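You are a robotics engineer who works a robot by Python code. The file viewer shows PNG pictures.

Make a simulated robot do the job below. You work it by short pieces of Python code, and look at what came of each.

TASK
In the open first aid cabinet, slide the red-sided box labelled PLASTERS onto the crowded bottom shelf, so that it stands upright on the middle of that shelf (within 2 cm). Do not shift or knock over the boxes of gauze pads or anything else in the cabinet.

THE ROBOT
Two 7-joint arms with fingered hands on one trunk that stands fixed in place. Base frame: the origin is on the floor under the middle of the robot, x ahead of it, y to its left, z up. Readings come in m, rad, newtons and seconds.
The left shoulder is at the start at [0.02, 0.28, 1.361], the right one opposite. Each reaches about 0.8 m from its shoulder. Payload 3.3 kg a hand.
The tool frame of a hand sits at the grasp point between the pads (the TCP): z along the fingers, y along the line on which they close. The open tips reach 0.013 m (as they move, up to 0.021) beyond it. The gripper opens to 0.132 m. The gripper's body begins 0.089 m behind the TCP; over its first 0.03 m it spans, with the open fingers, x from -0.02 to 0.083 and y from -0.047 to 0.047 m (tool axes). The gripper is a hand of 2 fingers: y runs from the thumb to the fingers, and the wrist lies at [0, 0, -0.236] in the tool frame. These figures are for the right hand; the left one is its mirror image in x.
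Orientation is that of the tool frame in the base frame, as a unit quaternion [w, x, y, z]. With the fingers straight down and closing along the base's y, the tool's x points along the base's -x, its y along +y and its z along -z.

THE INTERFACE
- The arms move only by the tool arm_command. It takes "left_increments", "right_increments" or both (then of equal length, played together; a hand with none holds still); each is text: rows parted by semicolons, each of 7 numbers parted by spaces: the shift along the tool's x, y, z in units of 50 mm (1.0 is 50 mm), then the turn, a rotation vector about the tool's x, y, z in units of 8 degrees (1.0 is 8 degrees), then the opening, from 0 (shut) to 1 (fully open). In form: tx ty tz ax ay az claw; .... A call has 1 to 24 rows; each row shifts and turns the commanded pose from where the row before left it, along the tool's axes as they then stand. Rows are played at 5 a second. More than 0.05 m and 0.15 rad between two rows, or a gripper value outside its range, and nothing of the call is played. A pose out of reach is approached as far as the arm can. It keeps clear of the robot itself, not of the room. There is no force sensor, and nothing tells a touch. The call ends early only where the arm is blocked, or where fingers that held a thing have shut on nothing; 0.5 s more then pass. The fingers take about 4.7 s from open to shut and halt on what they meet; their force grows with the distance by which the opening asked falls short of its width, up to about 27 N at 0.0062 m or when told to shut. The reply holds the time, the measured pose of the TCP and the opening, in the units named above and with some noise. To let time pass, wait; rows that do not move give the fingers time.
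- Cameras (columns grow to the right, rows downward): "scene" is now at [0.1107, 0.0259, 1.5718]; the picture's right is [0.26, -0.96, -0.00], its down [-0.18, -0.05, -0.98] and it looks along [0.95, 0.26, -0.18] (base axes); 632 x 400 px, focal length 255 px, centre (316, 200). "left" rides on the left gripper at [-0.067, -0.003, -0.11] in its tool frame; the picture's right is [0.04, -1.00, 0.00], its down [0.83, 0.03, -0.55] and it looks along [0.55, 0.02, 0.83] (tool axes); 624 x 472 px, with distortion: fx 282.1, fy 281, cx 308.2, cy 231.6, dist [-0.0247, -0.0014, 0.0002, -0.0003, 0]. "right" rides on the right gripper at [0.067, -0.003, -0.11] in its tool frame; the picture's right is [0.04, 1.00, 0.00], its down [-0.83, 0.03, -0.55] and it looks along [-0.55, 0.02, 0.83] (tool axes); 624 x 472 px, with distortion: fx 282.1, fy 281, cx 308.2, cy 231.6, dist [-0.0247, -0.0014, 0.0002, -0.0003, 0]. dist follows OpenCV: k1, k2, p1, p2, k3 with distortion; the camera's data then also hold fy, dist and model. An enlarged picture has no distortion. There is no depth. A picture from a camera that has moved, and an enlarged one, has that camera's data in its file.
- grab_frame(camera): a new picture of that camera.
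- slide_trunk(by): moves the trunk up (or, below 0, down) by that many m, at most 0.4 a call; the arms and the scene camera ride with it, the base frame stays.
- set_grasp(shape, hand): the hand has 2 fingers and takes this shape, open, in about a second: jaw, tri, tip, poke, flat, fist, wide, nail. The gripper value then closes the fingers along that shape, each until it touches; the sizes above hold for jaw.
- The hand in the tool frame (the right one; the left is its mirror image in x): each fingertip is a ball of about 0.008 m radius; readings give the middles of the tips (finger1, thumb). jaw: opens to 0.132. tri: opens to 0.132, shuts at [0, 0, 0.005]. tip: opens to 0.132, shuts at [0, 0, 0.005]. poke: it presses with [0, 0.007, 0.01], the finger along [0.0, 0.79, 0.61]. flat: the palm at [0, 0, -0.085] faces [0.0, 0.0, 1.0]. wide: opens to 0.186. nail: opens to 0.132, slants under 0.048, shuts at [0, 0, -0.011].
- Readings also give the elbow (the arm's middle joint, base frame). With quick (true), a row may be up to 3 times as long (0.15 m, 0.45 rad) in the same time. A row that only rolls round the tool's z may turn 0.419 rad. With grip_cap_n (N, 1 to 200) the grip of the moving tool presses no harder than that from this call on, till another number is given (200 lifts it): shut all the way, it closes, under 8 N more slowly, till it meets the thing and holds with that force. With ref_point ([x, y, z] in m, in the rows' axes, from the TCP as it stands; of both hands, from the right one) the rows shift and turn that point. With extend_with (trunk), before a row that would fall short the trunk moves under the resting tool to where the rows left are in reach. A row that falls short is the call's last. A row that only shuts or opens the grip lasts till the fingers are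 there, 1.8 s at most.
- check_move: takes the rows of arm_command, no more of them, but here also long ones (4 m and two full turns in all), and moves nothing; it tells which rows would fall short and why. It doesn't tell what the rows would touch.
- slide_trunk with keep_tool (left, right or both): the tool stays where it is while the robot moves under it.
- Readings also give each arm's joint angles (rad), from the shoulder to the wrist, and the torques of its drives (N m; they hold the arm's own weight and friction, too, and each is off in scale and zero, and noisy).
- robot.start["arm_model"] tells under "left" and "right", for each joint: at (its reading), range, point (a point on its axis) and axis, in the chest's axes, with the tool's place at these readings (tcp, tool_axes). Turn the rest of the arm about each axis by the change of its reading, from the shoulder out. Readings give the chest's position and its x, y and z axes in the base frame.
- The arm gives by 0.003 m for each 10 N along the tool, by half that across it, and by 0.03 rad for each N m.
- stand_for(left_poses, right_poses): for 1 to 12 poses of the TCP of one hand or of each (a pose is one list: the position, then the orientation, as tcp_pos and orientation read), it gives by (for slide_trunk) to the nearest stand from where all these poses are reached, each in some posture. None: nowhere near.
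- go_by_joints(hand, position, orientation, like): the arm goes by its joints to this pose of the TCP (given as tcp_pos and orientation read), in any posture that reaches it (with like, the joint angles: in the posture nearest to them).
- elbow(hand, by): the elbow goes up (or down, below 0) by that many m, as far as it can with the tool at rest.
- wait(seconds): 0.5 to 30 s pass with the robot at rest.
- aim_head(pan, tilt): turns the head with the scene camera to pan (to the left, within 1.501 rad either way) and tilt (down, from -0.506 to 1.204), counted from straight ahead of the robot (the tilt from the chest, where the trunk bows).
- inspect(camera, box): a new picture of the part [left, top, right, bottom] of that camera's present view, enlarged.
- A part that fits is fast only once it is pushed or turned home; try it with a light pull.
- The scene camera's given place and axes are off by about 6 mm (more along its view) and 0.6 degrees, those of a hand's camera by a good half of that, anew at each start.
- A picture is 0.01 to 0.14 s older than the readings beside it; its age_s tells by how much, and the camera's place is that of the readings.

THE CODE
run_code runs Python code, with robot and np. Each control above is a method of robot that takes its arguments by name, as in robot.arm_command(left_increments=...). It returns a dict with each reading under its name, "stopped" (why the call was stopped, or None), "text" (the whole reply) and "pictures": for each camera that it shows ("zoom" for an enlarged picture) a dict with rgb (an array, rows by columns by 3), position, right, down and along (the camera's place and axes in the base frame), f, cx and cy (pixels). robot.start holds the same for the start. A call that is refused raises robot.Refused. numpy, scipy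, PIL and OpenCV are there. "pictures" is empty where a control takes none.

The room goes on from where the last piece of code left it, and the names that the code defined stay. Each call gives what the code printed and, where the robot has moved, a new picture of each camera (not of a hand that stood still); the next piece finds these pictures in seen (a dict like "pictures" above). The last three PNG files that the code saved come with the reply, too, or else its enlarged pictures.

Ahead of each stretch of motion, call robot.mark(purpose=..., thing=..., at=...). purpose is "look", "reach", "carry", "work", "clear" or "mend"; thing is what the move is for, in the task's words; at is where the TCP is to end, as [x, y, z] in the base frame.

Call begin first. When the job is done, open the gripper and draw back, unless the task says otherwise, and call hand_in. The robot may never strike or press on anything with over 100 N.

Request:
begin()

```text
The code runs in /workdir/runs/start0.
clock: 0.0
left_tcp_pos: [0.351, 0.2797, 1.3878]
left_orientation: [-0.001, 0.0, 1.0, 0.001]
left_grip_width: 0.1317
left_shape: jaw
left_fingertips: [[-0.0006, 0.0738, 0.0053], [-0.0001, -0.0753, 0.0048]]
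left_joint angles: [2.834, 0.195, -2.553, 1.445, -1.463, 1.237, -2.498]
left_joint torques: [8.0, -0.59, 1.26, -3.82, 0.03, 0.05, 0.0]
left_elbow: [0.1326, 0.3222, 1.6271]
right_tcp_pos: [0.3574, -0.2803, 1.3585]
right_orientation: [-0.001, 0.001, 1.0, 0.001]
right_grip_width: 0.1317
right_shape: jaw
right_fingertips: [[0.0005, 0.0734, 0.0049], [0.0007, -0.0742, 0.005]]
right_joint angles: [2.758, 0.311, -2.4, 1.527, -1.463, 1.086, 0.778]
right_joint torques: [9.37, -0.86, 1.79, -3.54, -0.1, 0.15, -0.03]
right_elbow: [0.1439, -0.3494, 1.6152]
trunk travel left (down, up): [-0.642, 0.119]
chest position: [0.004, -0.0001, 1.3599]
chest axes: [[1.0, 0.0, -0.0053], [0.0, 1.0, 0.0001], [0.0053, -0.0001, 1.0]]
head pan, tilt: [0.267, 0.182]
at 0 s; pictures: scene, right, left
```

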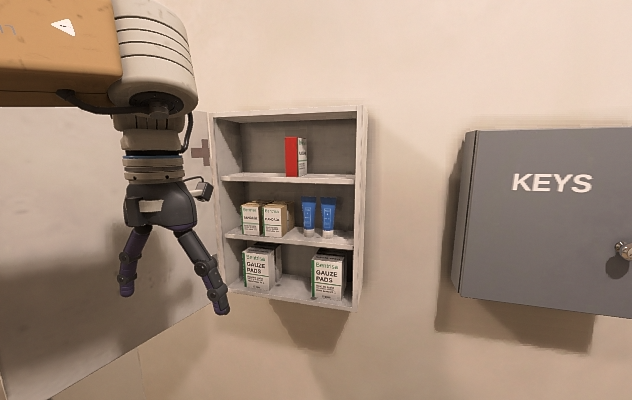

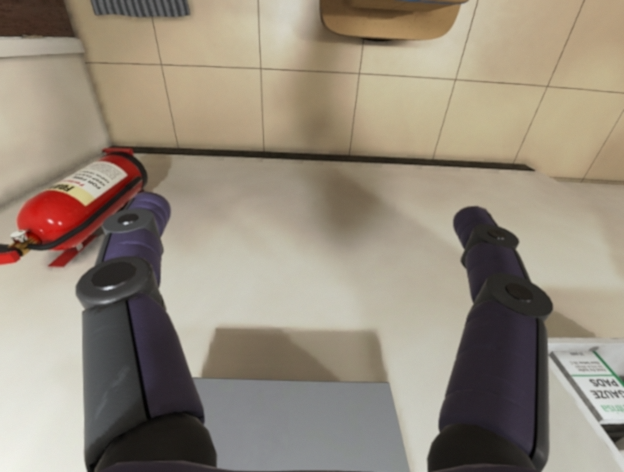

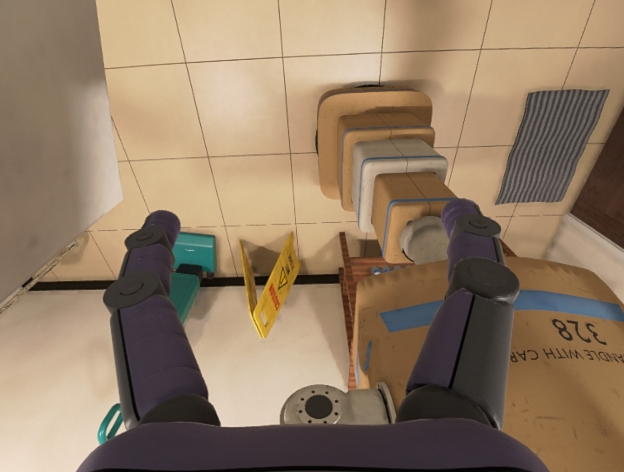

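```python
import json
from PIL import Image
s=robot.start
for k,v in s.items():
    if k not in('pictures','text'): print(k,v)
for c,p in s['pictures'].items():
    print(c,{k:v for k,v in p.items() if k!='rgb'})
r=robot.inspect(camera='scene',box=[190,90,390,320])
z1=r['pictures']['zoom']; print({k:v for k,v in z1.items() if k!='rgb'}, z1['rgb'].shape)
r=robot.inspect(camera='scene',box=[255,120,345,190])
z2=r['pictures']['zoom']; print({k:v for k,v in z2.items() if k!='rgb'}, z2['rgb'].shape)
r=robot.inspect(camera='scene',box=[220,225,370,320])
z3=r['pictures']['zoom']; print({k:v for k,v in z3.items() if k!='rgb'}, z3['rgb'].shape)
```

```text
stopped None
clock 0.0
left_tcp_pos [0.351, 0.2797, 1.3878]
left_orientation [-0.001, 0.0, 1.0, 0.001]
left_grip_width 0.1317
left_shape jaw
left_fingertips [[-0.0006, 0.0738, 0.0053], [-0.0001, -0.0753, 0.0048]]
left_joint angles [2.834, 0.195, -2.553, 1.445, -1.463, 1.237, -2.498]
left_joint torques [8.0, -0.59, 1.26, -3.82, 0.03, 0.05, 0.0]
left_elbow [0.1326, 0.3222, 1.6271]
right_tcp_pos [0.3574, -0.2803, 1.3585]
right_orientation [-0.001, 0.001, 1.0, 0.001]
right_grip_width 0.1317
right_shape jaw
right_fingertips [[0.0005, 0.0734, 0.0049], [0.0007, -0.0742, 0.005]]
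right_joint angles [2.758, 0.311, -2.4, 1.527, -1.463, 1.086, 0.778]
right_joint torques [9.37, -0.86, 1.79, -3.54, -0.1, 0.15, -0.03]
right_elbow [0.1439, -0.3494, 1.6152]
trunk travel left (down, up) [-0.642, 0.119]
chest position [0.004, -0.0001, 1.3599]
chest axes [[1.0, 0.0, -0.0053], [0.0, 1.0, 0.0001], [0.0053, -0.0001, 1.0]]
head pan, tilt [0.267, 0.182]
arm_model {'left': {'at': [2.83389, 0.19583, -2.55272, 1.44443, -1.46346, 1.23761, -2.49757], 'range': [[-1.15192, 2.96706], [-0.40143, 2.56563], [-2.56563, 2.56563], [0.03491, 2.51327], [-1.46608, 1.46608], [-2.00713, 2.00713], [-3.00197, 3.00197]], 'point': [[0.016, 0.2143, 0.0009], [0.016, 0.2804, 0.0009], [0.0417, 0.2974, 0.0827], [0.1251, 0.3216, 0.2692], [0.2999, 0.2269, 0.2906], [0.3403, 0.2804, 0.2678], [0.3408, 0.2803, 0.2128]], 'axis': [[0.0, -1.0, 0.0001], [-0.9539, 0.0, 0.3001], [-0.2944, -0.1947, -0.9356], [0.4812, 0.8157, -0.3211], [-0.1879, -0.2618, -0.9466], [-0.7997, 0.6003, -0.0072], [-0.0088, 0.0003, 1.0]], 'slides': [False, False, False, False, False, False, False], 'tcp': [0.3424, 0.2803, 0.0315], 'tool_axes': [[-1.0, 0.0, -0.0088], [0.0, 1.0, -0.0003], [0.0088, -0.0003, -1.0]]}, 'right': {'at': [2.75832, 0.31015, -2.40053, 1.52769, -1.46224, 1.08559, 0.77772], 'range': [[-1.15192, 2.96706], [-0.40143, 2.56563], [-2.56563, 2.56563], [0.03491, 2.51327], [-1.46608, 1.46608], [-2.00713, 2.00713], [-3.00197, 3.00197]], 'point': [[0.016, -0.214, 0.001], [0.016, -0.2801, 0.001], [0.0469, -0.3067, 0.0782], [0.1405, -0.3507, 0.2561], [0.3032, -0.2355, 0.2724], [0.3474, -0.2801, 0.2397], [0.3478, -0.2801, 0.1847]], 'axis': [[0.0, -1.0, 0.0001], [0.9285, 0.0, -0.3713], [0.3536, -0.305, 0.8843], [-0.5433, 0.7026, 0.4596], [0.3205, -0.3324, 0.887], [0.7125, 0.7016, 0.0055], [0.0076, 0.0001, -1.0]], 'slides':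 [False, False, False, False, False, False, False], 'tcp': [0.3492, -0.2801, 0.0034], 'tool_axes': [[-1.0, 0.0, -0.0076], [0.0, 1.0, 0.0001], [0.0076, 0.0001, -1.0]]}}
scene {'position': array([0.1107, 0.0259, 1.5718]), 'right': array([ 2.639e-01, -9.646e-01, -9.000e-04]), 'down': array([-0.1769, -0.0475, -0.9831]), 'along': array([ 0.9482,  0.2596, -0.1831]), 'f': 254.6, 'cx': 316.0, 'cy': 200.0, 'age_s': 0.03}
right {'position': array([ 0.292 , -0.2825,  1.4687]), 'right': array([-4.090e-02,  9.992e-01, -8.000e-04]), 'down': array([0.8333, 0.0345, 0.5518]), 'along': array([ 0.5513,  0.0219, -0.834 ]), 'f': 282.1, 'cx': 308.2, 'cy': 231.6, 'fy': 281.0, 'dist': array([-0.0247, -0.0014,  0.0002, -0.0003,  0.    ]), 'model': 'radial', 'age_s': 0.028}
left {'position': array([0.4185, 0.2765, 1.4996]), 'right': array([-4.150e-02, -9.992e-01,  7.000e-04]), 'down': array([-0.8323,  0.035 ,  0.5533]), 'along': array([-0.5528,  0.0225, -0.833 ]), 'f': 282.1, 'cx': 308.2, 'cy': 231.6, 'fy': 281.0, 'dist': array([-0.0247, -0.0014,  0.0002, -0.0003,  0.    ]), 'model': 'radial', 'age_s': 0.048}
{'position': array([0.1107, 0.0259, 1.5718]), 'right': array([ 2.639e-01, -9.646e-01, -9.000e-04]), 'down': array([-0.1769, -0.0475, -0.9831]), 'along': array([ 0.9482,  0.2596, -0.1831]), 'f': 442.7, 'cx': 361.2, 'cy': 191.3, 'age_s': 0.03} (400, 632, 3)
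{'position': array([0.1107, 0.0259, 1.5718]), 'right': array([ 2.639e-01, -9.646e-01, -9.000e-04]), 'down': array([-0.1769, -0.0475, -0.9831]), 'along': array([ 0.9482,  0.2596, -0.1831]), 'f': 1454.7, 'cx': 407.4, 'cy': 457.1, 'age_s': 0.03} (400, 632, 3)
{'position': array([0.1107, 0.0259, 1.5718]), 'right': array([ 2.639e-01, -9.646e-01, -9.000e-04]), 'down': array([-0.1769, -0.0475, -0.9831]), 'along': array([ 0.9482,  0.2596, -0.1831]), 'f': 1071.9, 'cx': 404.4, 'cy': -105.3, 'age_s': 0.03} (400, 632, 3)
at 0 s; pictures: 002_zoom.png, 003_zoom.png, 004_zoom.png
```

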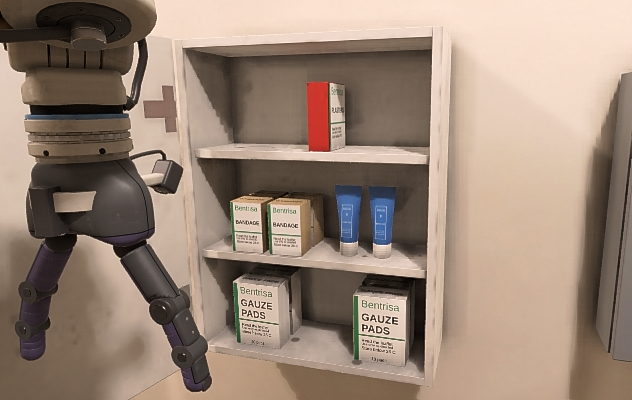

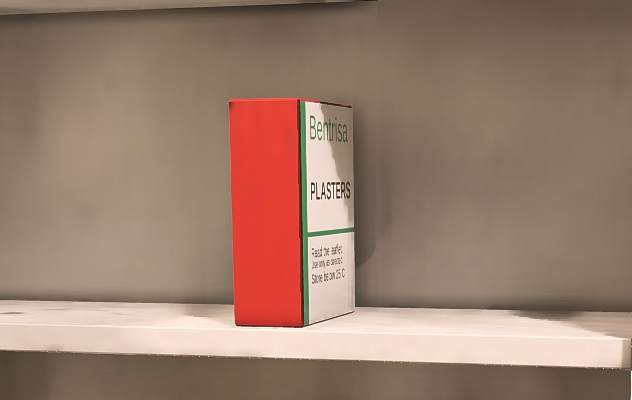

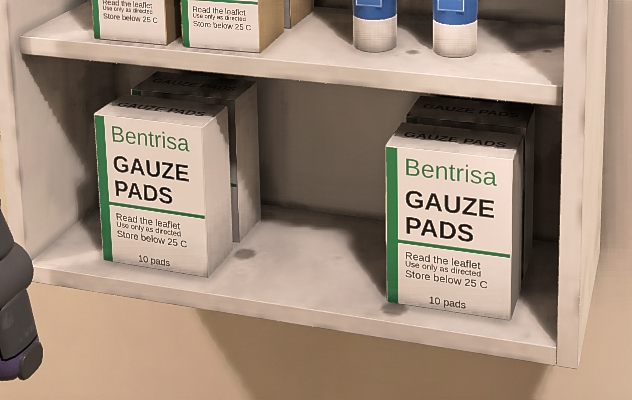

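```python
r=robot.inspect(camera='right',box=[500,320,624,472])
zr=r['pictures']['zoom']; print({k:v for k,v in zr.items() if k!='rgb'}, zr['rgb'].shape)
r=robot.inspect(camera='scene',box=[295,245,375,320])
z4=r['pictures']['zoom']; print({k:v for k,v in z4.items() if k!='rgb'}, z4['rgb'].shape)
r=robot.inspect(camera='right',box=[160,300,440,472])
zr2=r['pictures']['zoom']; print({k:v for k,v in zr2.items() if k!='rgb'}, zr2['rgb'].shape)
```

```text
{'position': array([ 0.292 , -0.2825,  1.4687]), 'right': array([-4.090e-02,  9.992e-01, -8.000e-04]), 'down': array([0.8333, 0.0345, 0.5518]), 'along': array([ 0.5513,  0.0219, -0.834 ]), 'f': 793.8, 'cx': -337.6, 'cy': -253.4, 'age_s': 0.028} (471, 624, 3)
{'position': array([0.1107, 0.0259, 1.5718]), 'right': array([ 2.639e-01, -9.646e-01, -9.000e-04]), 'down': array([-0.1769, -0.0475, -0.9831]), 'along': array([ 0.9482,  0.2596, -0.1831]), 'f': 1357.7, 'cx': 214.7, 'cy': -240.0, 'age_s': 0.03} (400, 632, 3)
{'position': array([ 0.292 , -0.2825,  1.4687]), 'right': array([-4.090e-02,  9.992e-01, -8.000e-04]), 'down': array([0.8333, 0.0345, 0.5518]), 'along': array([ 0.5513,  0.0219, -0.834 ]), 'f': 612.1, 'cx': 330.1, 'cy': -88.8, 'age_s': 0.028} (471, 624, 3)
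at 0 s; pictures: 005_zoom.png, 006_zoom.png, 007_zoom.png
```

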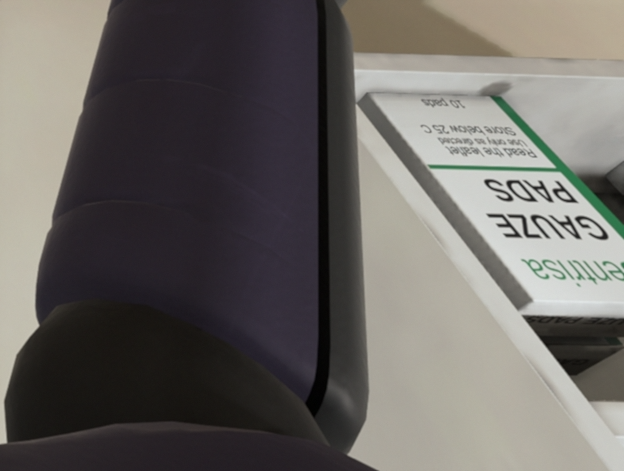

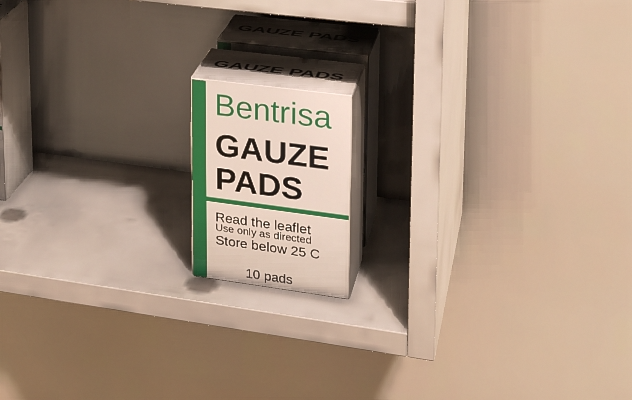

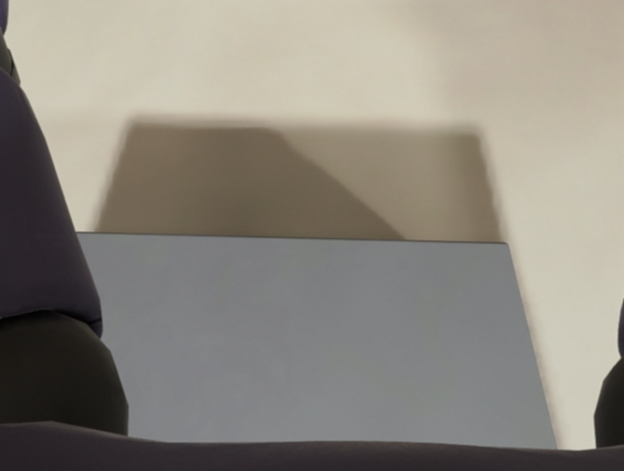

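```python
import cv2
from scipy.spatial.transform import Rotation as Rot
np.set_printoptions(precision=4,suppress=True)
def ray(p,u,v):
    if 'dist' in p and p.get('dist') is not None:
        K=np.array([[p['f'],0,p['cx']],[0,p.get('fy',p['f']),p['cy']],[0,0,1]])
        x,y=cv2.undistortPoints(np.array([[[u,v]]],float),K,np.array(p['dist']))[0,0]
    else:
        x=(u-p['cx'])/p['f'];y=(v-p['cy'])/p['f']
    d=x*np.array(p['right'])+y*np.array(p['down'])+np.array(p['along'])
    return np.array(p['position']),d/np.linalg.norm(d)
def tri(*rs):
    A=np.zeros((3,3));b=np.zeros(3)
    for o,d in rs:
        M=np.eye(3)-np.outer(d,d);A+=M;b+=M@o
    x=np.linalg.solve(A,b)
    return x,[float(np.round(np.linalg.norm(np.cross(x-o,d)),4)) for o,d in rs]
def hit(p,u,v,ax,val):
    o,d=ray(p,u,v);return o+d*(val-o[ax])/d[ax]
def proj(p,X):
    d=np.array(X)-p['position'];x,y,z=d@p['right'],d@p['down'],d@p['along']
    x/=z;y/=z
    if p.get('dist') is not None:
        k1,k2,p1,p2,k3=p['dist'];r2=x*x+y*y
        f=1+k1*r2+k2*r2*r2
        x,y=x*f+2*p1*x*y+p2*(r2+2*x*x),y*f+p1*(r2+2*y*y)+2*p2*x*y
    return np.array([p['cx']+p['f']*x,p['cy']+p.get('fy',p['f'])*y])
print('BL',tri(ray(zr,500,96),ray(z4,193,276)))
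print('BR',tri(ray(zr,368,93),ray(z4,348,298)))
print('line R',tri(ray(zr,428,166),ray(z4,349,217)))
print('TR',tri(ray(zr,533,301),ray(z4,352,96)))
print('keys',tri(ray(zr2,508,243),ray(s['pictures']['scene'],461,295)))
pr=s['pictures']['right']
for uv in[(170,148),(350,156),(520,164)]: print(hit(pr,*uv,2,0))
```

```text
BL (array([0.6721, 0.1906, 1.2135]), [0.0016, 0.0016])
BR (array([0.672 , 0.1167, 1.214 ]), [0.0018, 0.0018])
line R (array([0.6718, 0.1169, 1.2542]), [0.0019, 0.0019])
TR (array([0.6733, 0.1169, 1.3127]), [0.0013, 0.0013])
keys (array([ 0.6947, -0.1486,  1.2559]), [0.004, 0.004])
[ 0.7645 -0.9909  0.    ]
[ 0.7708 -0.0419  0.    ]
[0.7706 0.8941 0.    ]
at 0 s; pictures: none, as the robot has not moved
```

```python
zb=1.214
print('shelf front right top',hit(z4,408,334,2,zb),'front left',hit(z3,33,265,2,zb), hit(z3,556,347,2,zb))
print('back',hit(z3,300,207,2,zb),hit(z3,385,217,2,zb),hit(z3,545,240,2,zb))
print('left gauze BL,BR',hit(z3,104,260,2,zb),hit(z3,208,277,2,zb),'back R',hit(z3,233,247,2,zb),'2nd',hit(z3,239,242,2,zb),hit(z3,261,217,2,zb))
print('right gauze',hit(z3,387,302,2,zb),hit(z3,510,320,2,zb))
r=robot.inspect(camera='scene',box=[200,95,380,200])
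z5=r['pictures']['zoom']
r=robot.inspect(camera='scene',box=[270,130,330,185])
z6=r['pictures']['zoom']
r=robot.inspect(camera='scene',box=[0,90,260,400])
z7=r['pictures']['zoom']
```

```text
shelf front right top [0.655 0.087 1.214] front left [0.6556 0.4214 1.214 ] [0.6557 0.0876 1.214 ]
back [0.7745 0.2848 1.214 ] [0.7761 0.2223 1.214 ] [0.7733 0.1102 1.214 ]
left gauze BL,BR [0.6731 0.3808 1.214 ] [0.6718 0.3071 1.214 ] back R [0.7102 0.3075 1.214 ] 2nd [0.7173 0.3063 1.214 ] [0.7534 0.3058 1.214 ]
right gauze [0.6742 0.1912 1.214 ] [0.6749 0.1169 1.214 ]
at 0 s; pictures: 008_zoom.png, 009_zoom.png, 010_zoom.png
```

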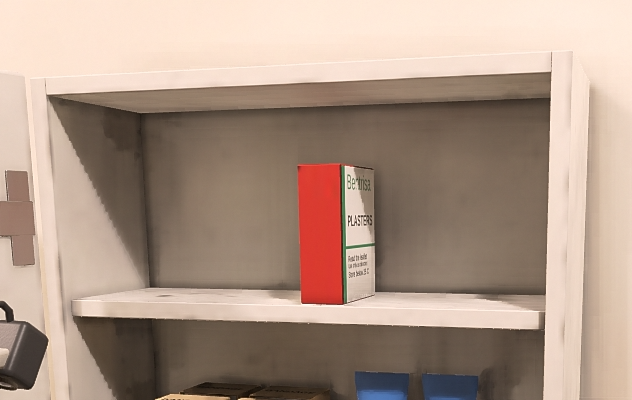

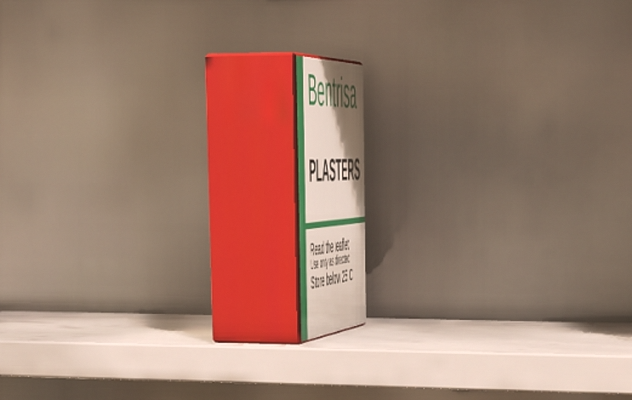

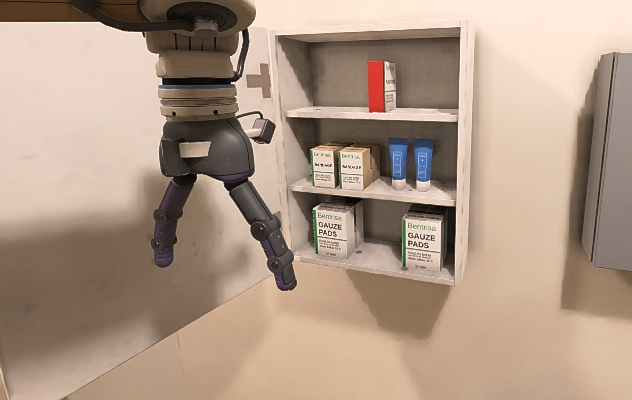

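```python
xf=0.655
print('top inner corners',hit(z5,47,95,0,xf),hit(z5,551,72,0,xf))
print('top shelf left front top', hit(z5,72,300,1,0.421),hit(z5,73,316,1,0.421),' back left',hit(z5,151,288,1,0.421), hit(z5,151,288,0,0.775),hit(z5,142,113,0,0.775))
print('mid shelf left front top', hit(z3,20,36,1,0.421),hit(z3,21,53,1,0.421))
for x in (0.655,0.66,0.665):
    print(x,hit(z5,72,300,0,x),hit(z5,540,311,0,x),hit(z5,540,330,0,x),hit(z3,20,36,0,x),hit(z3,559,86,0,x),hit(z3,559,105,0,x))
for zt in (1.503,1.505,1.507,1.509):
    print(zt,'box',hit(z6,213,341,2,zt),hit(z6,301,343,2,zt),hit(z6,366,324,2,zt),'front edge',hit(z6,301,351,2,zt),'back',hit(z6,380,318,2,zt))
print('door',hit(z7,272,275,2,1.202),hit(z7,45,398,2,1.202))
```

```text
top inner corners [0.655  0.4278 1.6538] [0.655  0.0885 1.6547]
top shelf left front top [0.6573 0.421  1.515 ] [0.6571 0.421  1.5036]  back left [0.7615 0.421  1.5157] [0.775  0.4292 1.5145] [0.775  0.4289 1.6549]
mid shelf left front top [0.6581 0.421  1.3658] [0.6579 0.421  1.355 ]
0.655 [0.655  0.4194 1.5152] [0.655  0.0912 1.5161] [0.655  0.0909 1.5044] [0.655  0.4188 1.367 ] [0.655  0.0898 1.3673] [0.655  0.0895 1.3567]
0.66 [0.66   0.423  1.5147] [0.66   0.0918 1.5155] [0.66   0.0915 1.5038] [0.66   0.4224 1.3651] [0.66   0.0903 1.3654] [0.66   0.0901 1.3547]
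0.665 [0.665  0.4266 1.5142] [0.665  0.0924 1.515 ] [0.665  0.0921 1.5032] [0.665  0.426  1.3632] [0.665  0.0909 1.3635] [0.665  0.0907 1.3527]
1.503 box [0.7955 0.3035 1.503 ] [0.7965 0.267  1.503 ] [0.8869 0.2685 1.503 ] front edge [0.7666 0.2565 1.503 ] back [0.9193 0.2719 1.503 ]
1.505 box [0.7756 0.2954 1.505 ] [0.7766 0.26   1.505 ] [0.8643 0.2614 1.505 ] front edge [0.7475 0.2498 1.505 ] back [0.8958 0.2648 1.505 ]
1.507 box [0.7557 0.2874 1.507 ] [0.7566 0.253  1.507 ] [0.8417 0.2544 1.507 ] front edge [0.7284 0.2431 1.507 ] back [0.8723 0.2576 1.507 ]
1.509 box [0.7358 0.2793 1.509 ] [0.7367 0.246  1.509 ] [0.8192 0.2473 1.509 ] front edge [0.7094 0.2364 1.509 ] back [0.8487 0.2505 1.509 ]
door [0.5992 0.4325 1.202 ] [0.313  0.5279 1.202 ]
at 0 s; pictures: none, as the robot has not moved
```

```python
for zt in (1.514,1.515,1.516):
    a,b,c=hit(z6,213,341,2,zt),hit(z6,301,343,2,zt),hit(z6,366,324,2,zt)
    print(zt,'box',a,b,c,'front edge',hit(z6,301,351,2,zt),'back',hit(z6,380,318,2,zt))
    print('  top',hit(z6,205,54,0,a[0]),hit(z6,294,53,0,b[0]),hit(z6,363,63,0,c[0]))
r=robot.inspect(camera='scene',box=[0,250,240,400])
z8=r['pictures']['zoom']
print(s['text'][:200])
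Image.fromarray(s['pictures']['scene']['rgb']).resize((1580,1000),Image.LANCZOS).save('a.png')
```

```text
1.514 box [0.686  0.2591 1.514 ] [0.6869 0.2284 1.514 ] [0.7628 0.2297 1.514 ] front edge [0.6617 0.2196 1.514 ] back [0.79   0.2326 1.514 ]
  top [0.686  0.2597 1.607 ] [0.6869 0.2294 1.6069] [0.7628 0.2301 1.6076]
1.515 box [0.6761 0.2551 1.515 ] [0.6769 0.2249 1.515 ] [0.7515 0.2262 1.515 ] front edge [0.6522 0.2163 1.515 ] back [0.7782 0.229  1.515 ]
  top [0.6761 0.2556 1.6064] [0.6769 0.2259 1.6063] [0.7515 0.2266 1.607 ]
1.516 box [0.6661 0.2511 1.516 ] [0.6669 0.2214 1.516 ] [0.7402 0.2227 1.516 ] front edge [0.6426 0.2129 1.516 ] back [0.7665 0.2254 1.516 ]
  top [0.6661 0.2516 1.6058] [0.6669 0.2224 1.6057] [0.7402 0.223  1.6063]
clock: 0.0
left_tcp_pos: [0.351, 0.2797, 1.3878]
left_orientation: [-0.001, 0.0, 1.0, 0.001]
left_grip_width: 0.1317
left_shape: jaw
left_fingertips: [[-0.0006, 0.0738, 0.0053], [-0.0001, -0.0753, 0.0
at 0 s; pictures: a.png
```

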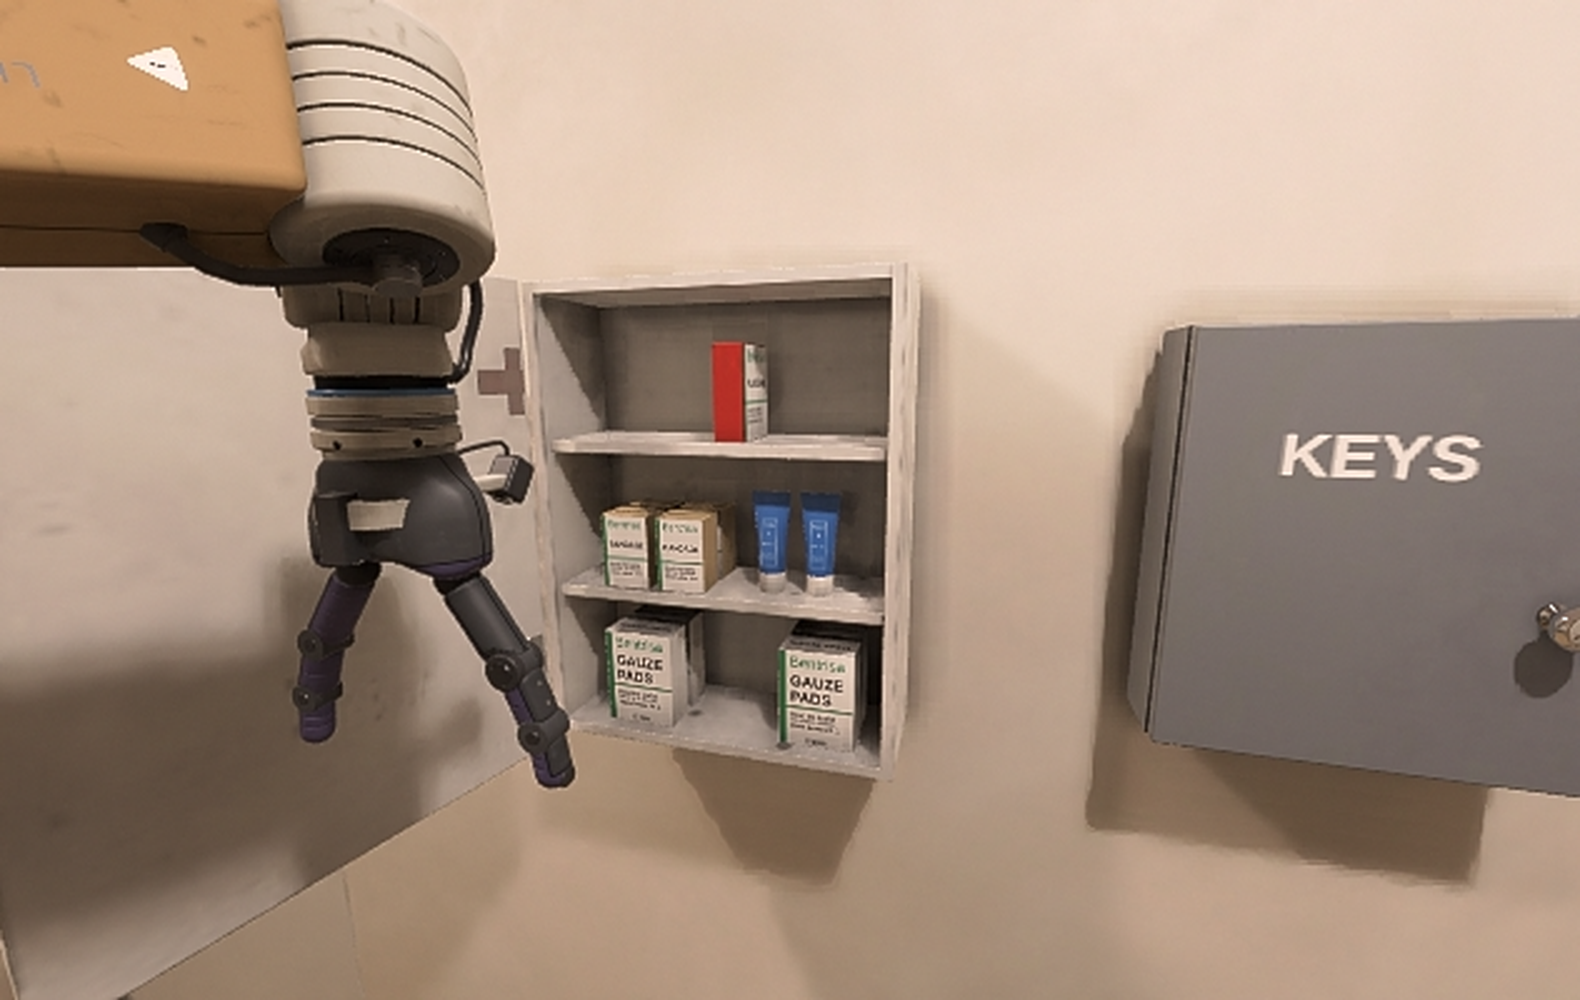

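```python
def q2R(q): return Rot.from_quat([q[1],q[2],q[3],q[0]])
def R2q(R):
    x,y,z,w=R.as_quat(); return [float(w),float(x),float(y),float(z)]
def rows_from(p0,R0,poses):
    out=[];p=np.array(p0,float);R=R0
    for pn,Rn,g in poses:
        t=R.inv().apply(np.array(pn)-p)/0.05
        w=(R.inv()*Rn).as_rotvec()/np.radians(8)
        out.append(' '.join(f'{v:.5f}' for v in [*t,*w,g]))
        p=np.array(pn,float);R=Rn
    return '; '.join(out)
def lin(p0,R0,p1,R1,n,g0,g1=None,ease=False):
    if g1 is None:g1=g0
    w=(R0.inv()*R1).as_rotvec();o=[]
    for i in range(1,n+1):
        a=i/n
        b=(a*a*(3-2*a)*0.6+0.4*a) if ease else a
        o.append((np.array(p0)*(1-b)+np.array(p1)*b,R0*Rot.from_rotvec(w*b),g0+(g1-g0)*a))
    return o
Rh=Rot.from_euler('y',90,degrees=True)
p0=np.array(s['left_tcp_pos']);R0=q2R(s['left_orientation'])
pre=np.array([0.585,0.241,1.567]);gr=np.array([0.71,0.241,1.567])
P=lin(p0,R0,pre,Rh,16,1,0.5)
r=robot.check_move(left_increments=rows_from(p0,R0,P+[(gr,Rh,.5),(gr+[0,0,.012],Rh,.5),([0.585,0.245,1.58],Rh,.5),([0.585,0.25,1.278],Rh,.5),([0.71,0.252,1.272],Rh,.5),([0.71,0.252,1.266],Rh,.5)]))
print(r['text'])
print(robot.stand_for(left_poses=[[*gr,*R2q(Rh)],[0.71,0.252,1.266,*R2q(Rh)],[0.585,0.252,1.266,*R2q(Rh)]])['text'])
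```

```text
left hand would fall short: row 20 (row 20: joint 3, 7 at its end (1 is at the shoulder); short by 0.02 m and 0.0 rad; another posture of the arm reaches the last pose; with extend_with the robot looks for a place from which the rows are in reach)
left fingertips at the last pose, as now bent (base frame): [[0.714, 0.326, 1.268], [0.714, 0.177, 1.268]]
by: 0.0
at 0 s; pictures: scene
```

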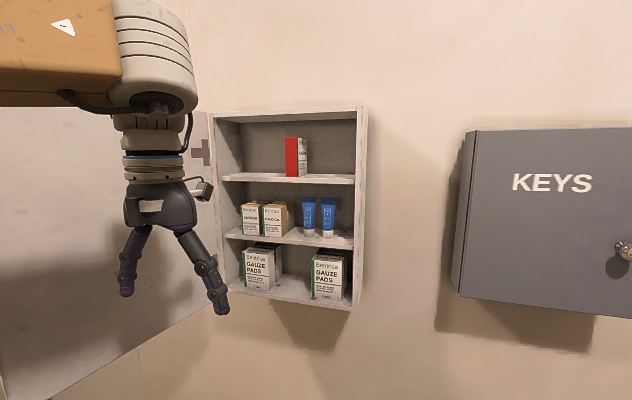

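```python
from scipy.optimize import least_squares
M=s['arm_model']['left']
def fk(q,chest=np.array(s['chest position']),ax=np.array(s['chest axes']),M=M):
    R=np.eye(3);t=np.zeros(3);pts=[]
    for i in range(7):
        a=np.array(M['axis'][i]);a=a/np.linalg.norm(a);p=np.array(M['point'][i])
        pts.append(R@p+t)
        Ri=Rot.from_rotvec(a*(q[i]-M['at'][i])).as_matrix()
        t=t+R@(p-Ri@p);R=R@Ri
    tcp=R@np.array(M['tcp'])+t;Rt=R@np.array(M['tool_axes']).T
    C=ax.T
    return chest+C@tcp,Rot.from_matrix(C@Rt),[chest+C@p for p in pts]
lo,hi=np.array(M['range']).T
def ik(p,R,q0,w=0.002,**k):
    def f(q):
        a,b,_=fk(q,**k);return np.r_[a-p,0.3*(R.inv()*b).as_rotvec(),w*(q-q0)]
    r=least_squares(f,np.clip(q0,lo+1e-3,hi-1e-3),bounds=(lo,hi));return r.x,np.linalg.norm(r.fun[:6])
q0=np.array(s['left_joint angles']);print(fk(q0)[0])
rng=np.random.default_rng(0)
for name,p in(('pre',pre),('gr',gr),('low',np.array([0.585,0.25,1.278])),('pl',np.array([0.71,0.252,1.266]))):
    print(name);res=[]
    for i in range(14):
        q,e=ik(p,Rh,q0 if i==0 else rng.uniform(lo,hi),w=0.0005)
        if e<1e-3: res.append((i,q))
    for i,q in sorted(res,key=lambda a:a[1][0]): print('  ',i,q.round(2),'elbow',fk(q)[2][3].round(3))
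```

```text
[0.3466 0.2803 1.3895]
pre
   6 [-0.59  2.56  1.17  1.76 -0.9  -0.61 -2.08] elbow [0.173 0.419 1.568]
   2 [-0.59  2.56  1.17  1.76 -0.9  -0.61 -2.08] elbow [0.173 0.419 1.568]
   9 [-0.57  2.57  1.14  1.76 -0.88 -0.6  -2.07] elbow [0.171 0.417 1.571]
   11 [-0.57  2.57  1.14  1.76 -0.88 -0.6  -2.07] elbow [0.171 0.417 1.571]
   5 [ 1.28  0.05 -0.16  1.81 -0.09 -1.52  1.83] elbow [0.307 0.291 1.305]
   12 [ 1.29  0.06 -0.2   1.81  0.07 -1.52  1.71] elbow [0.307 0.291 1.305]
   4 [ 1.33  0.04 -0.01  1.78 -0.73 -1.52  2.32] elbow [0.309 0.291 1.318]
   13 [ 1.39  0.04  0.04  1.73 -1.07 -1.51  2.61] elbow [0.311 0.294 1.334]
   7 [ 1.94  0.59 -1.    1.69 -1.31 -0.93 -2.48] elbow [0.253 0.422 1.466]
   8 [ 2.22  0.65 -1.46  1.72 -1.13 -0.76 -2.29] elbow [0.217 0.433 1.514]
   0 [ 2.76  0.45 -2.33  1.78 -0.69 -0.51 -1.91] elbow [0.14  0.388 1.605]
gr
   11 [ 1.45  0.01 -0.18  1.16  0.01 -1.04  1.74] elbow [0.312 0.279 1.353]
   4 [ 1.49 -0.25  0.17  1.13  0.41 -0.95  1.04] elbow [0.305 0.212 1.364]
   9 [ 1.58 -0.4   0.46  1.1   0.56 -0.84  0.65] elbow [0.293 0.178 1.388]
   12 [ 1.66  0.32 -0.7   1.11 -0.5  -0.9   2.68] elbow [0.299 0.356 1.406]
   6 [ 1.8   0.4  -0.99  1.09 -0.59 -0.79  3.  ] elbow [0.287 0.371 1.438]
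   5 [ 1.95  0.43 -1.3   1.08 -0.62 -0.67 -3.  ] elbow [0.274 0.377 1.469]
   0 [ 2.43  0.25 -2.41  1.12 -0.42 -0.29 -2.12] elbow [0.224 0.333 1.564]
low
   4 [ 0.36 -0.14 -0.05  2.05  0.14 -0.82  1.36] elbow [0.146 0.239 1.1  ]
   1 [ 0.36 -0.25  0.05  2.05  0.06 -0.82  1.28] elbow [0.145 0.21  1.105]
   8 [ 0.37  0.02 -0.18  2.04  0.24 -0.83  1.47] elbow [0.151 0.28  1.099]
   9 [ 1.05  0.77 -1.43  2.01  0.87 -1.01  2.24] elbow [0.22  0.464 1.251]
pl
   5 [ 0.71 -0.25  0.23  1.4  -0.01 -0.52  1.24] elbow [0.226 0.214 1.164]
   12 [ 0.77 -0.4   0.47  1.4  -0.09 -0.53  1.02] elbow [0.228 0.178 1.182]
   8 [ 0.77 -0.4   0.47  1.4  -0.09 -0.53  1.02] elbow [0.228 0.178 1.182]
   10 [ 0.93  0.44 -0.88  1.39  0.31 -0.64  2.32] elbow [0.248 0.386 1.211]
   6 [ 1.03  0.52 -1.09  1.39  0.34 -0.67  2.5 ] elbow [0.255 0.402 1.236]
   11 [ 1.4   0.6  -1.71  1.39  0.36 -0.78  3.  ] elbow [0.272 0.421 1.312]
   13 [ 1.9   0.36 -2.57  1.4   0.18 -0.93 -2.37] elbow [0.291 0.368 1.427]
   0 [ 1.9   0.36 -2.57  1.4   0.18 -0.93 -2.37] elbow [0.291 0.368 1.427]
   3 [ 1.9   0.36 -2.57  1.4   0.18 -0.93 -2.37] elbow [0.291 0.368 1.427]
at 0 s; pictures: none, as the robot has not moved
```

```python
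def wrist_path(p0,R0,p1,R1,n,g0,g1):
    w0=p0+R0.apply([0,0,-.236]);w1=p1+R1.apply([0,0,-.236])
    return [(w+R.apply([0,0,.236]),R,g) for w,R,g in lin(w0,R0,w1,R1,n,g0,g1,ease=True)]
def show(r):
    for k in ('stopped','clock','left_tcp_pos','left_orientation','left_grip_width','left_fingertips','left_joint angles','left_joint torques','left_elbow','chest position','right_tcp_pos'): print(k,r.get(k))
pre=np.array([0.60,0.241,1.567])
P=wrist_path(p0,R0,pre,Rh,16,1,0.55)
rows=rows_from(p0,R0,P)
c=robot.check_move(left_increments=rows);print(c['text'])
if 'fall short' not in c['text']:
    robot.mark(purpose='reach',thing='red-sided box labelled PLASTERS',at=[0.71,0.241,1.567])
    r=robot.arm_command(left_increments=rows);show(r)
```

```text
every row is in reach
left fingertips at the last pose, as now bent (base frame): [[0.603, 0.316, 1.569], [0.603, 0.167, 1.569]]
stopped None
clock 4.5
left_tcp_pos [0.5978, 0.2416, 1.5672]
left_orientation [0.708, -0.002, 0.706, 0.0]
left_grip_width 0.0716
left_fingertips [[0.0, 0.0438, 0.0045], [0.0002, -0.045, 0.0055]]
left_joint angles [2.574, 0.557, -2.037, 1.723, -0.841, -0.586, -2.077]
left_joint torques [9.81, -2.35, 4.4, -3.56, 0.68, -0.56, 0.01]
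left_elbow [0.1726, 0.4141, 1.574]
chest position [0.0043, 0.0002, 1.36]
right_tcp_pos [0.3576, -0.2802, 1.3585]
at 4 s; pictures: scene, left
```

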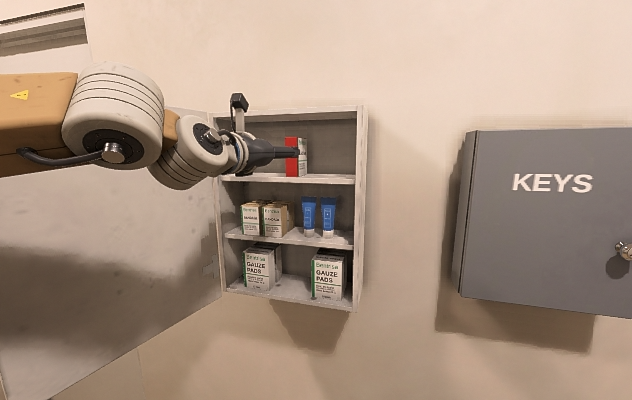

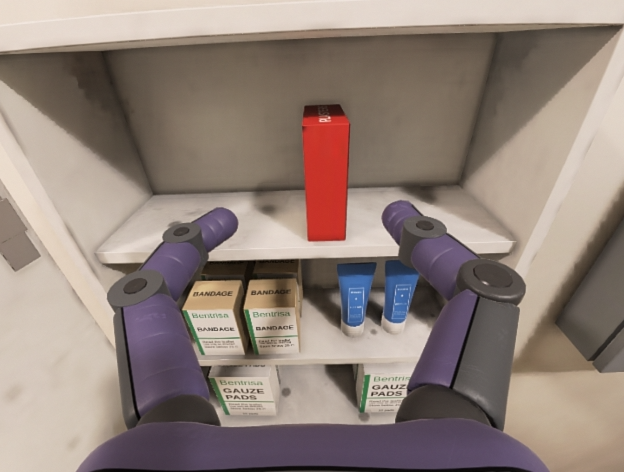

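```python
L1=seen['left'];S1=seen['scene'];print({k:v for k,v in L1.items() if k!='rgb'})
a1=robot.inspect(camera='left',box=[230,90,430,260])['pictures']['zoom']
a2=robot.inspect(camera='left',box=[190,300,430,440])['pictures']['zoom']
a3=robot.inspect(camera='scene',box=[210,220,370,320])['pictures']['zoom']
```

```text
{'position': array([0.4875, 0.2402, 1.6348]), 'right': array([ 0.0019, -0.9993, -0.0354]), 'down': array([-0.5522,  0.0284, -0.8333]), 'along': array([ 0.8337,  0.0212, -0.5518]), 'f': 282.1, 'cx': 308.2, 'cy': 231.6, 'fy': 281.0, 'dist': array([-0.0247, -0.0014,  0.0002, -0.0003,  0.    ]), 'model': 'radial', 'age_s': 0.035}
at 4 s; pictures: 018_zoom.png, 019_zoom.png, 020_zoom.png
```

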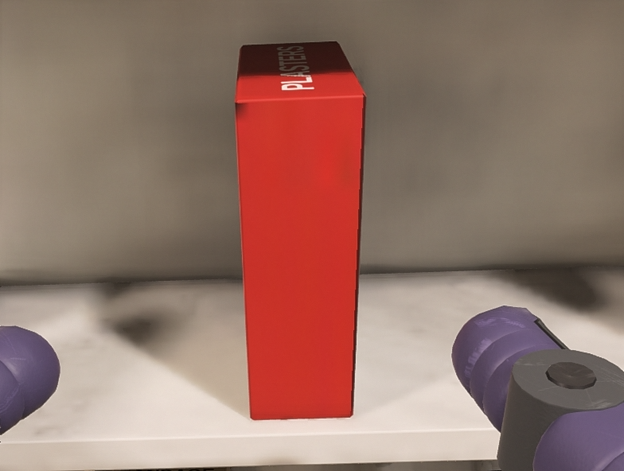

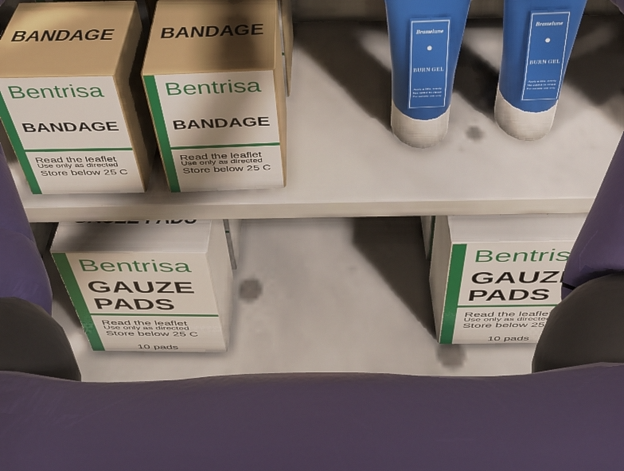

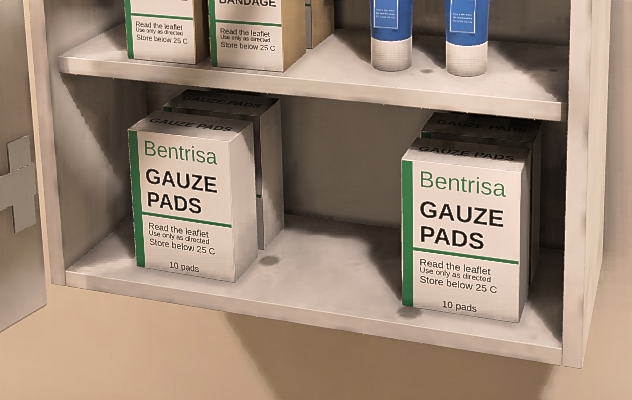

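```python
a4=robot.inspect(camera='left',box=[70,170,200,280])['pictures']['zoom']
a5=robot.inspect(camera='left',box=[420,170,550,280])['pictures']['zoom']
a6=robot.inspect(camera='scene',box=[210,150,370,200])['pictures']['zoom']
```

```text
at 4 s; pictures: 021_zoom.png, 022_zoom.png, 023_zoom.png
```

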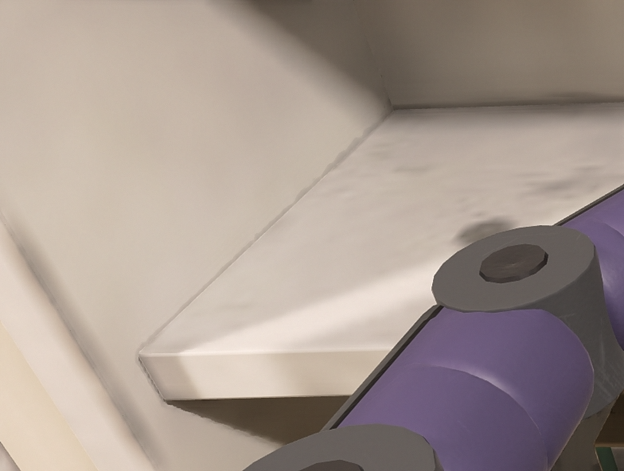

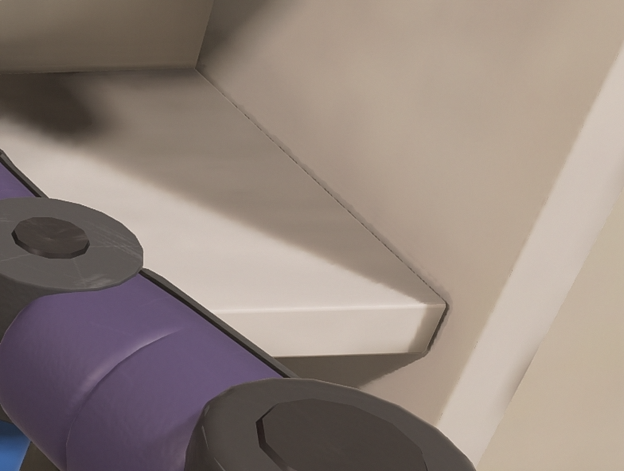

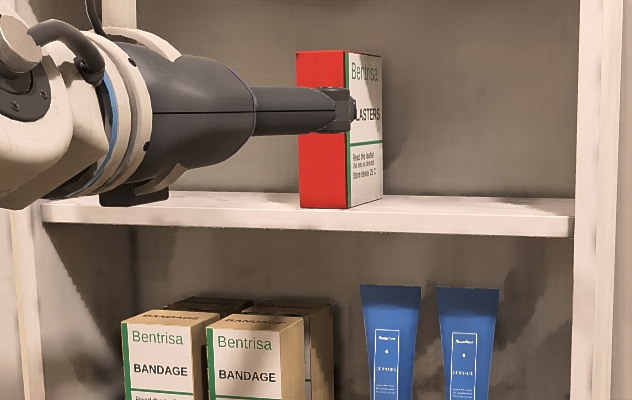

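```python
C={
'box FBL':[(a1,250,419),(z6,213,341)],
'box FBR':[(a1,353,416),(z6,301,343)],
'box FTL':[(a1,234,101),(z6,205,54)],
'box FTR':[(a1,365,95),(z6,294,53)],
'box BTR':[(a1,337,41),(z6,363,63)],
'tshelf FL':[(a4,139,353),(z5,72,300)],
'tshelf BL':[(a4,393,108),(z5,151,288)],
'gauzeL BL':[(a2,93,351),(a3,137,266)],
'gauzeL BR':[(a2,226,350),(a3,235,283)],
'gauzeL TL':[(a2,50,253),(a3,127,129)],
'gauzeL TR':[(a2,207,252),(a3,229,138)],
'gauzeR BL':[(a2,439,344),(a3,403,305),(zr,500,96)],
'gauzeR TL':[(a2,451,244),(a3,401,160)],
'spot':[(a2,250,290),(a3,269,261)],
'spot2':[(a2,474,133),(a3,427,71)],
'bandage BR':[(a2,285,186),(a3,284,72)],
'bandage BL':[(a2,170,192),(a3,211,67)],
}
for k,v in C.items(): print(k,tri(*[ray(*x) for x in v]))
for z in (1.512,1.515,1.518):
    print(z,hit(a4,139,353,2,z),hit(a4,393,108,2,z),hit(a5,446,303,2,z),hit(a5,196,67,2,z))
    print('   box',hit(a1,250,419,2,z),hit(a1,353,416,2,z))
```

```text
box FBL (array([0.652 , 0.2452, 1.5175]), [0.0002, 0.0002])
box FBR (array([0.6539, 0.2174, 1.5169]), [0.0006, 0.0006])
box FTL (array([0.6417, 0.2434, 1.6022]), [0.0027, 0.0027])
box FTR (array([0.648 , 0.2175, 1.6017]), [0.0033, 0.0033])
box BTR (array([0.7146, 0.2169, 1.6016]), [0.0038, 0.0038])
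tshelf FL (array([0.6493, 0.4092, 1.5143]), [0.0052, 0.0052])
tshelf BL (array([0.7372, 0.402 , 1.5177]), [0.0036, 0.0036])
gauzeL BL (array([0.6632, 0.3707, 1.2214]), [0.0033, 0.0033])
gauzeL BR (array([0.6637, 0.3   , 1.2197]), [0.0026, 0.0026])
gauzeL TL (array([0.661 , 0.3704, 1.3197]), [0.0038, 0.0038])
gauzeL TR (array([0.6591, 0.298 , 1.3226]), [0.0027, 0.0027])
gauzeR BL (array([0.668 , 0.187 , 1.2164]), [0.0015, 0.003, 0.0021])
gauzeR TL (array([0.6641, 0.1881, 1.3181]), [0.0009, 0.0009])
spot (array([0.6935, 0.2891, 1.221 ]), [0.0024, 0.0024])
spot2 (array([0.6849, 0.178 , 1.3686]), [0.0001, 0.0001])
bandage BR (array([0.6599, 0.2605, 1.3694]), [0.002, 0.002])
bandage BL (array([0.6582, 0.3079, 1.3688]), [0.0028, 0.0028])
1.512 [0.6527 0.4058 1.512 ] [0.751  0.4064 1.512 ] [0.6531 0.0926 1.512 ] [0.7514 0.0916 1.512 ]
   box [0.66   0.2452 1.512 ] [0.6601 0.217  1.512 ]
1.515 [0.6487 0.4018 1.515 ] [0.7445 0.4023 1.515 ] [0.649  0.0962 1.515 ] [0.745  0.0953 1.515 ]
   box [0.6558 0.2451 1.515 ] [0.6559 0.2175 1.515 ]
1.518 [0.6447 0.3977 1.518 ] [0.7381 0.3983 1.518 ] [0.645  0.0998 1.518 ] [0.7385 0.0989 1.518 ]
   box [0.6516 0.245  1.518 ] [0.6516 0.2181 1.518 ]
at 4 s; pictures: none, as the robot has not moved
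```

```python
a7=robot.inspect(camera='left',box=[0,0,180,130])['pictures']['zoom']
a8=robot.inspect(camera='left',box=[450,0,624,130])['pictures']['zoom']
a9=robot.inspect(camera='left',box=[150,170,470,330])['pictures']['zoom']
```

```text
at 4 s; pictures: 024_zoom.png, 025_zoom.png, 026_zoom.png
```

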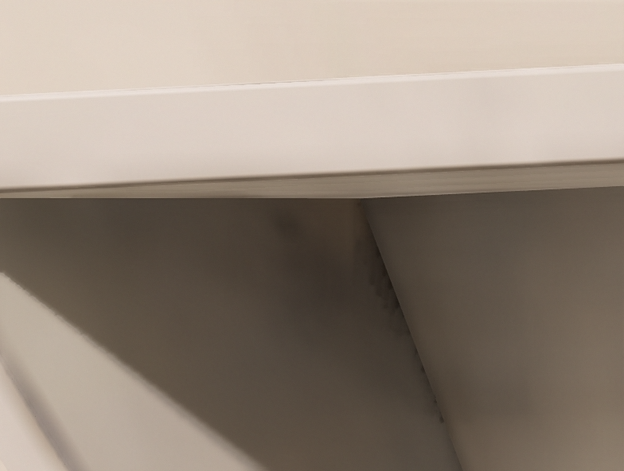

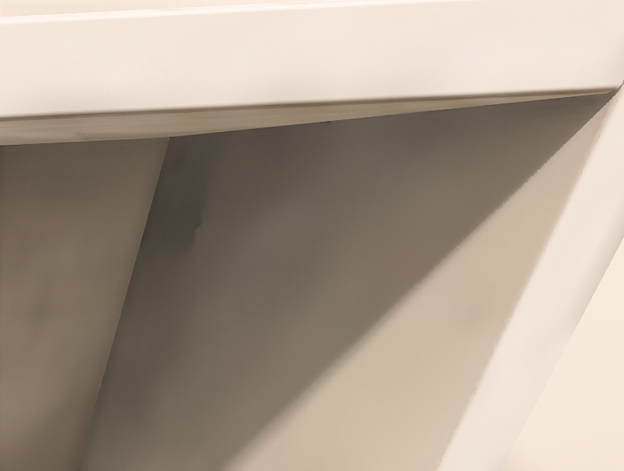

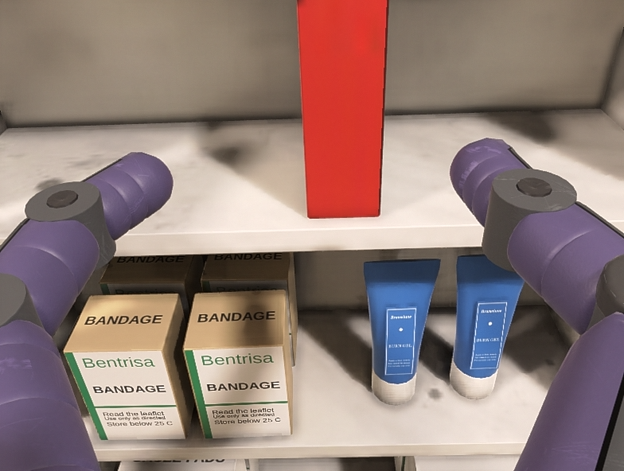

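```python
a10=robot.inspect(camera='left',box=[500,280,624,400])['pictures']['zoom']
a11=robot.inspect(camera='scene',box=[430,260,510,320])['pictures']['zoom']
a12=robot.inspect(camera='scene',box=[215,85,315,185])['pictures']['zoom']
```

```text
at 4 s; pictures: 027_zoom.png, 028_zoom.png, 029_zoom.png
```

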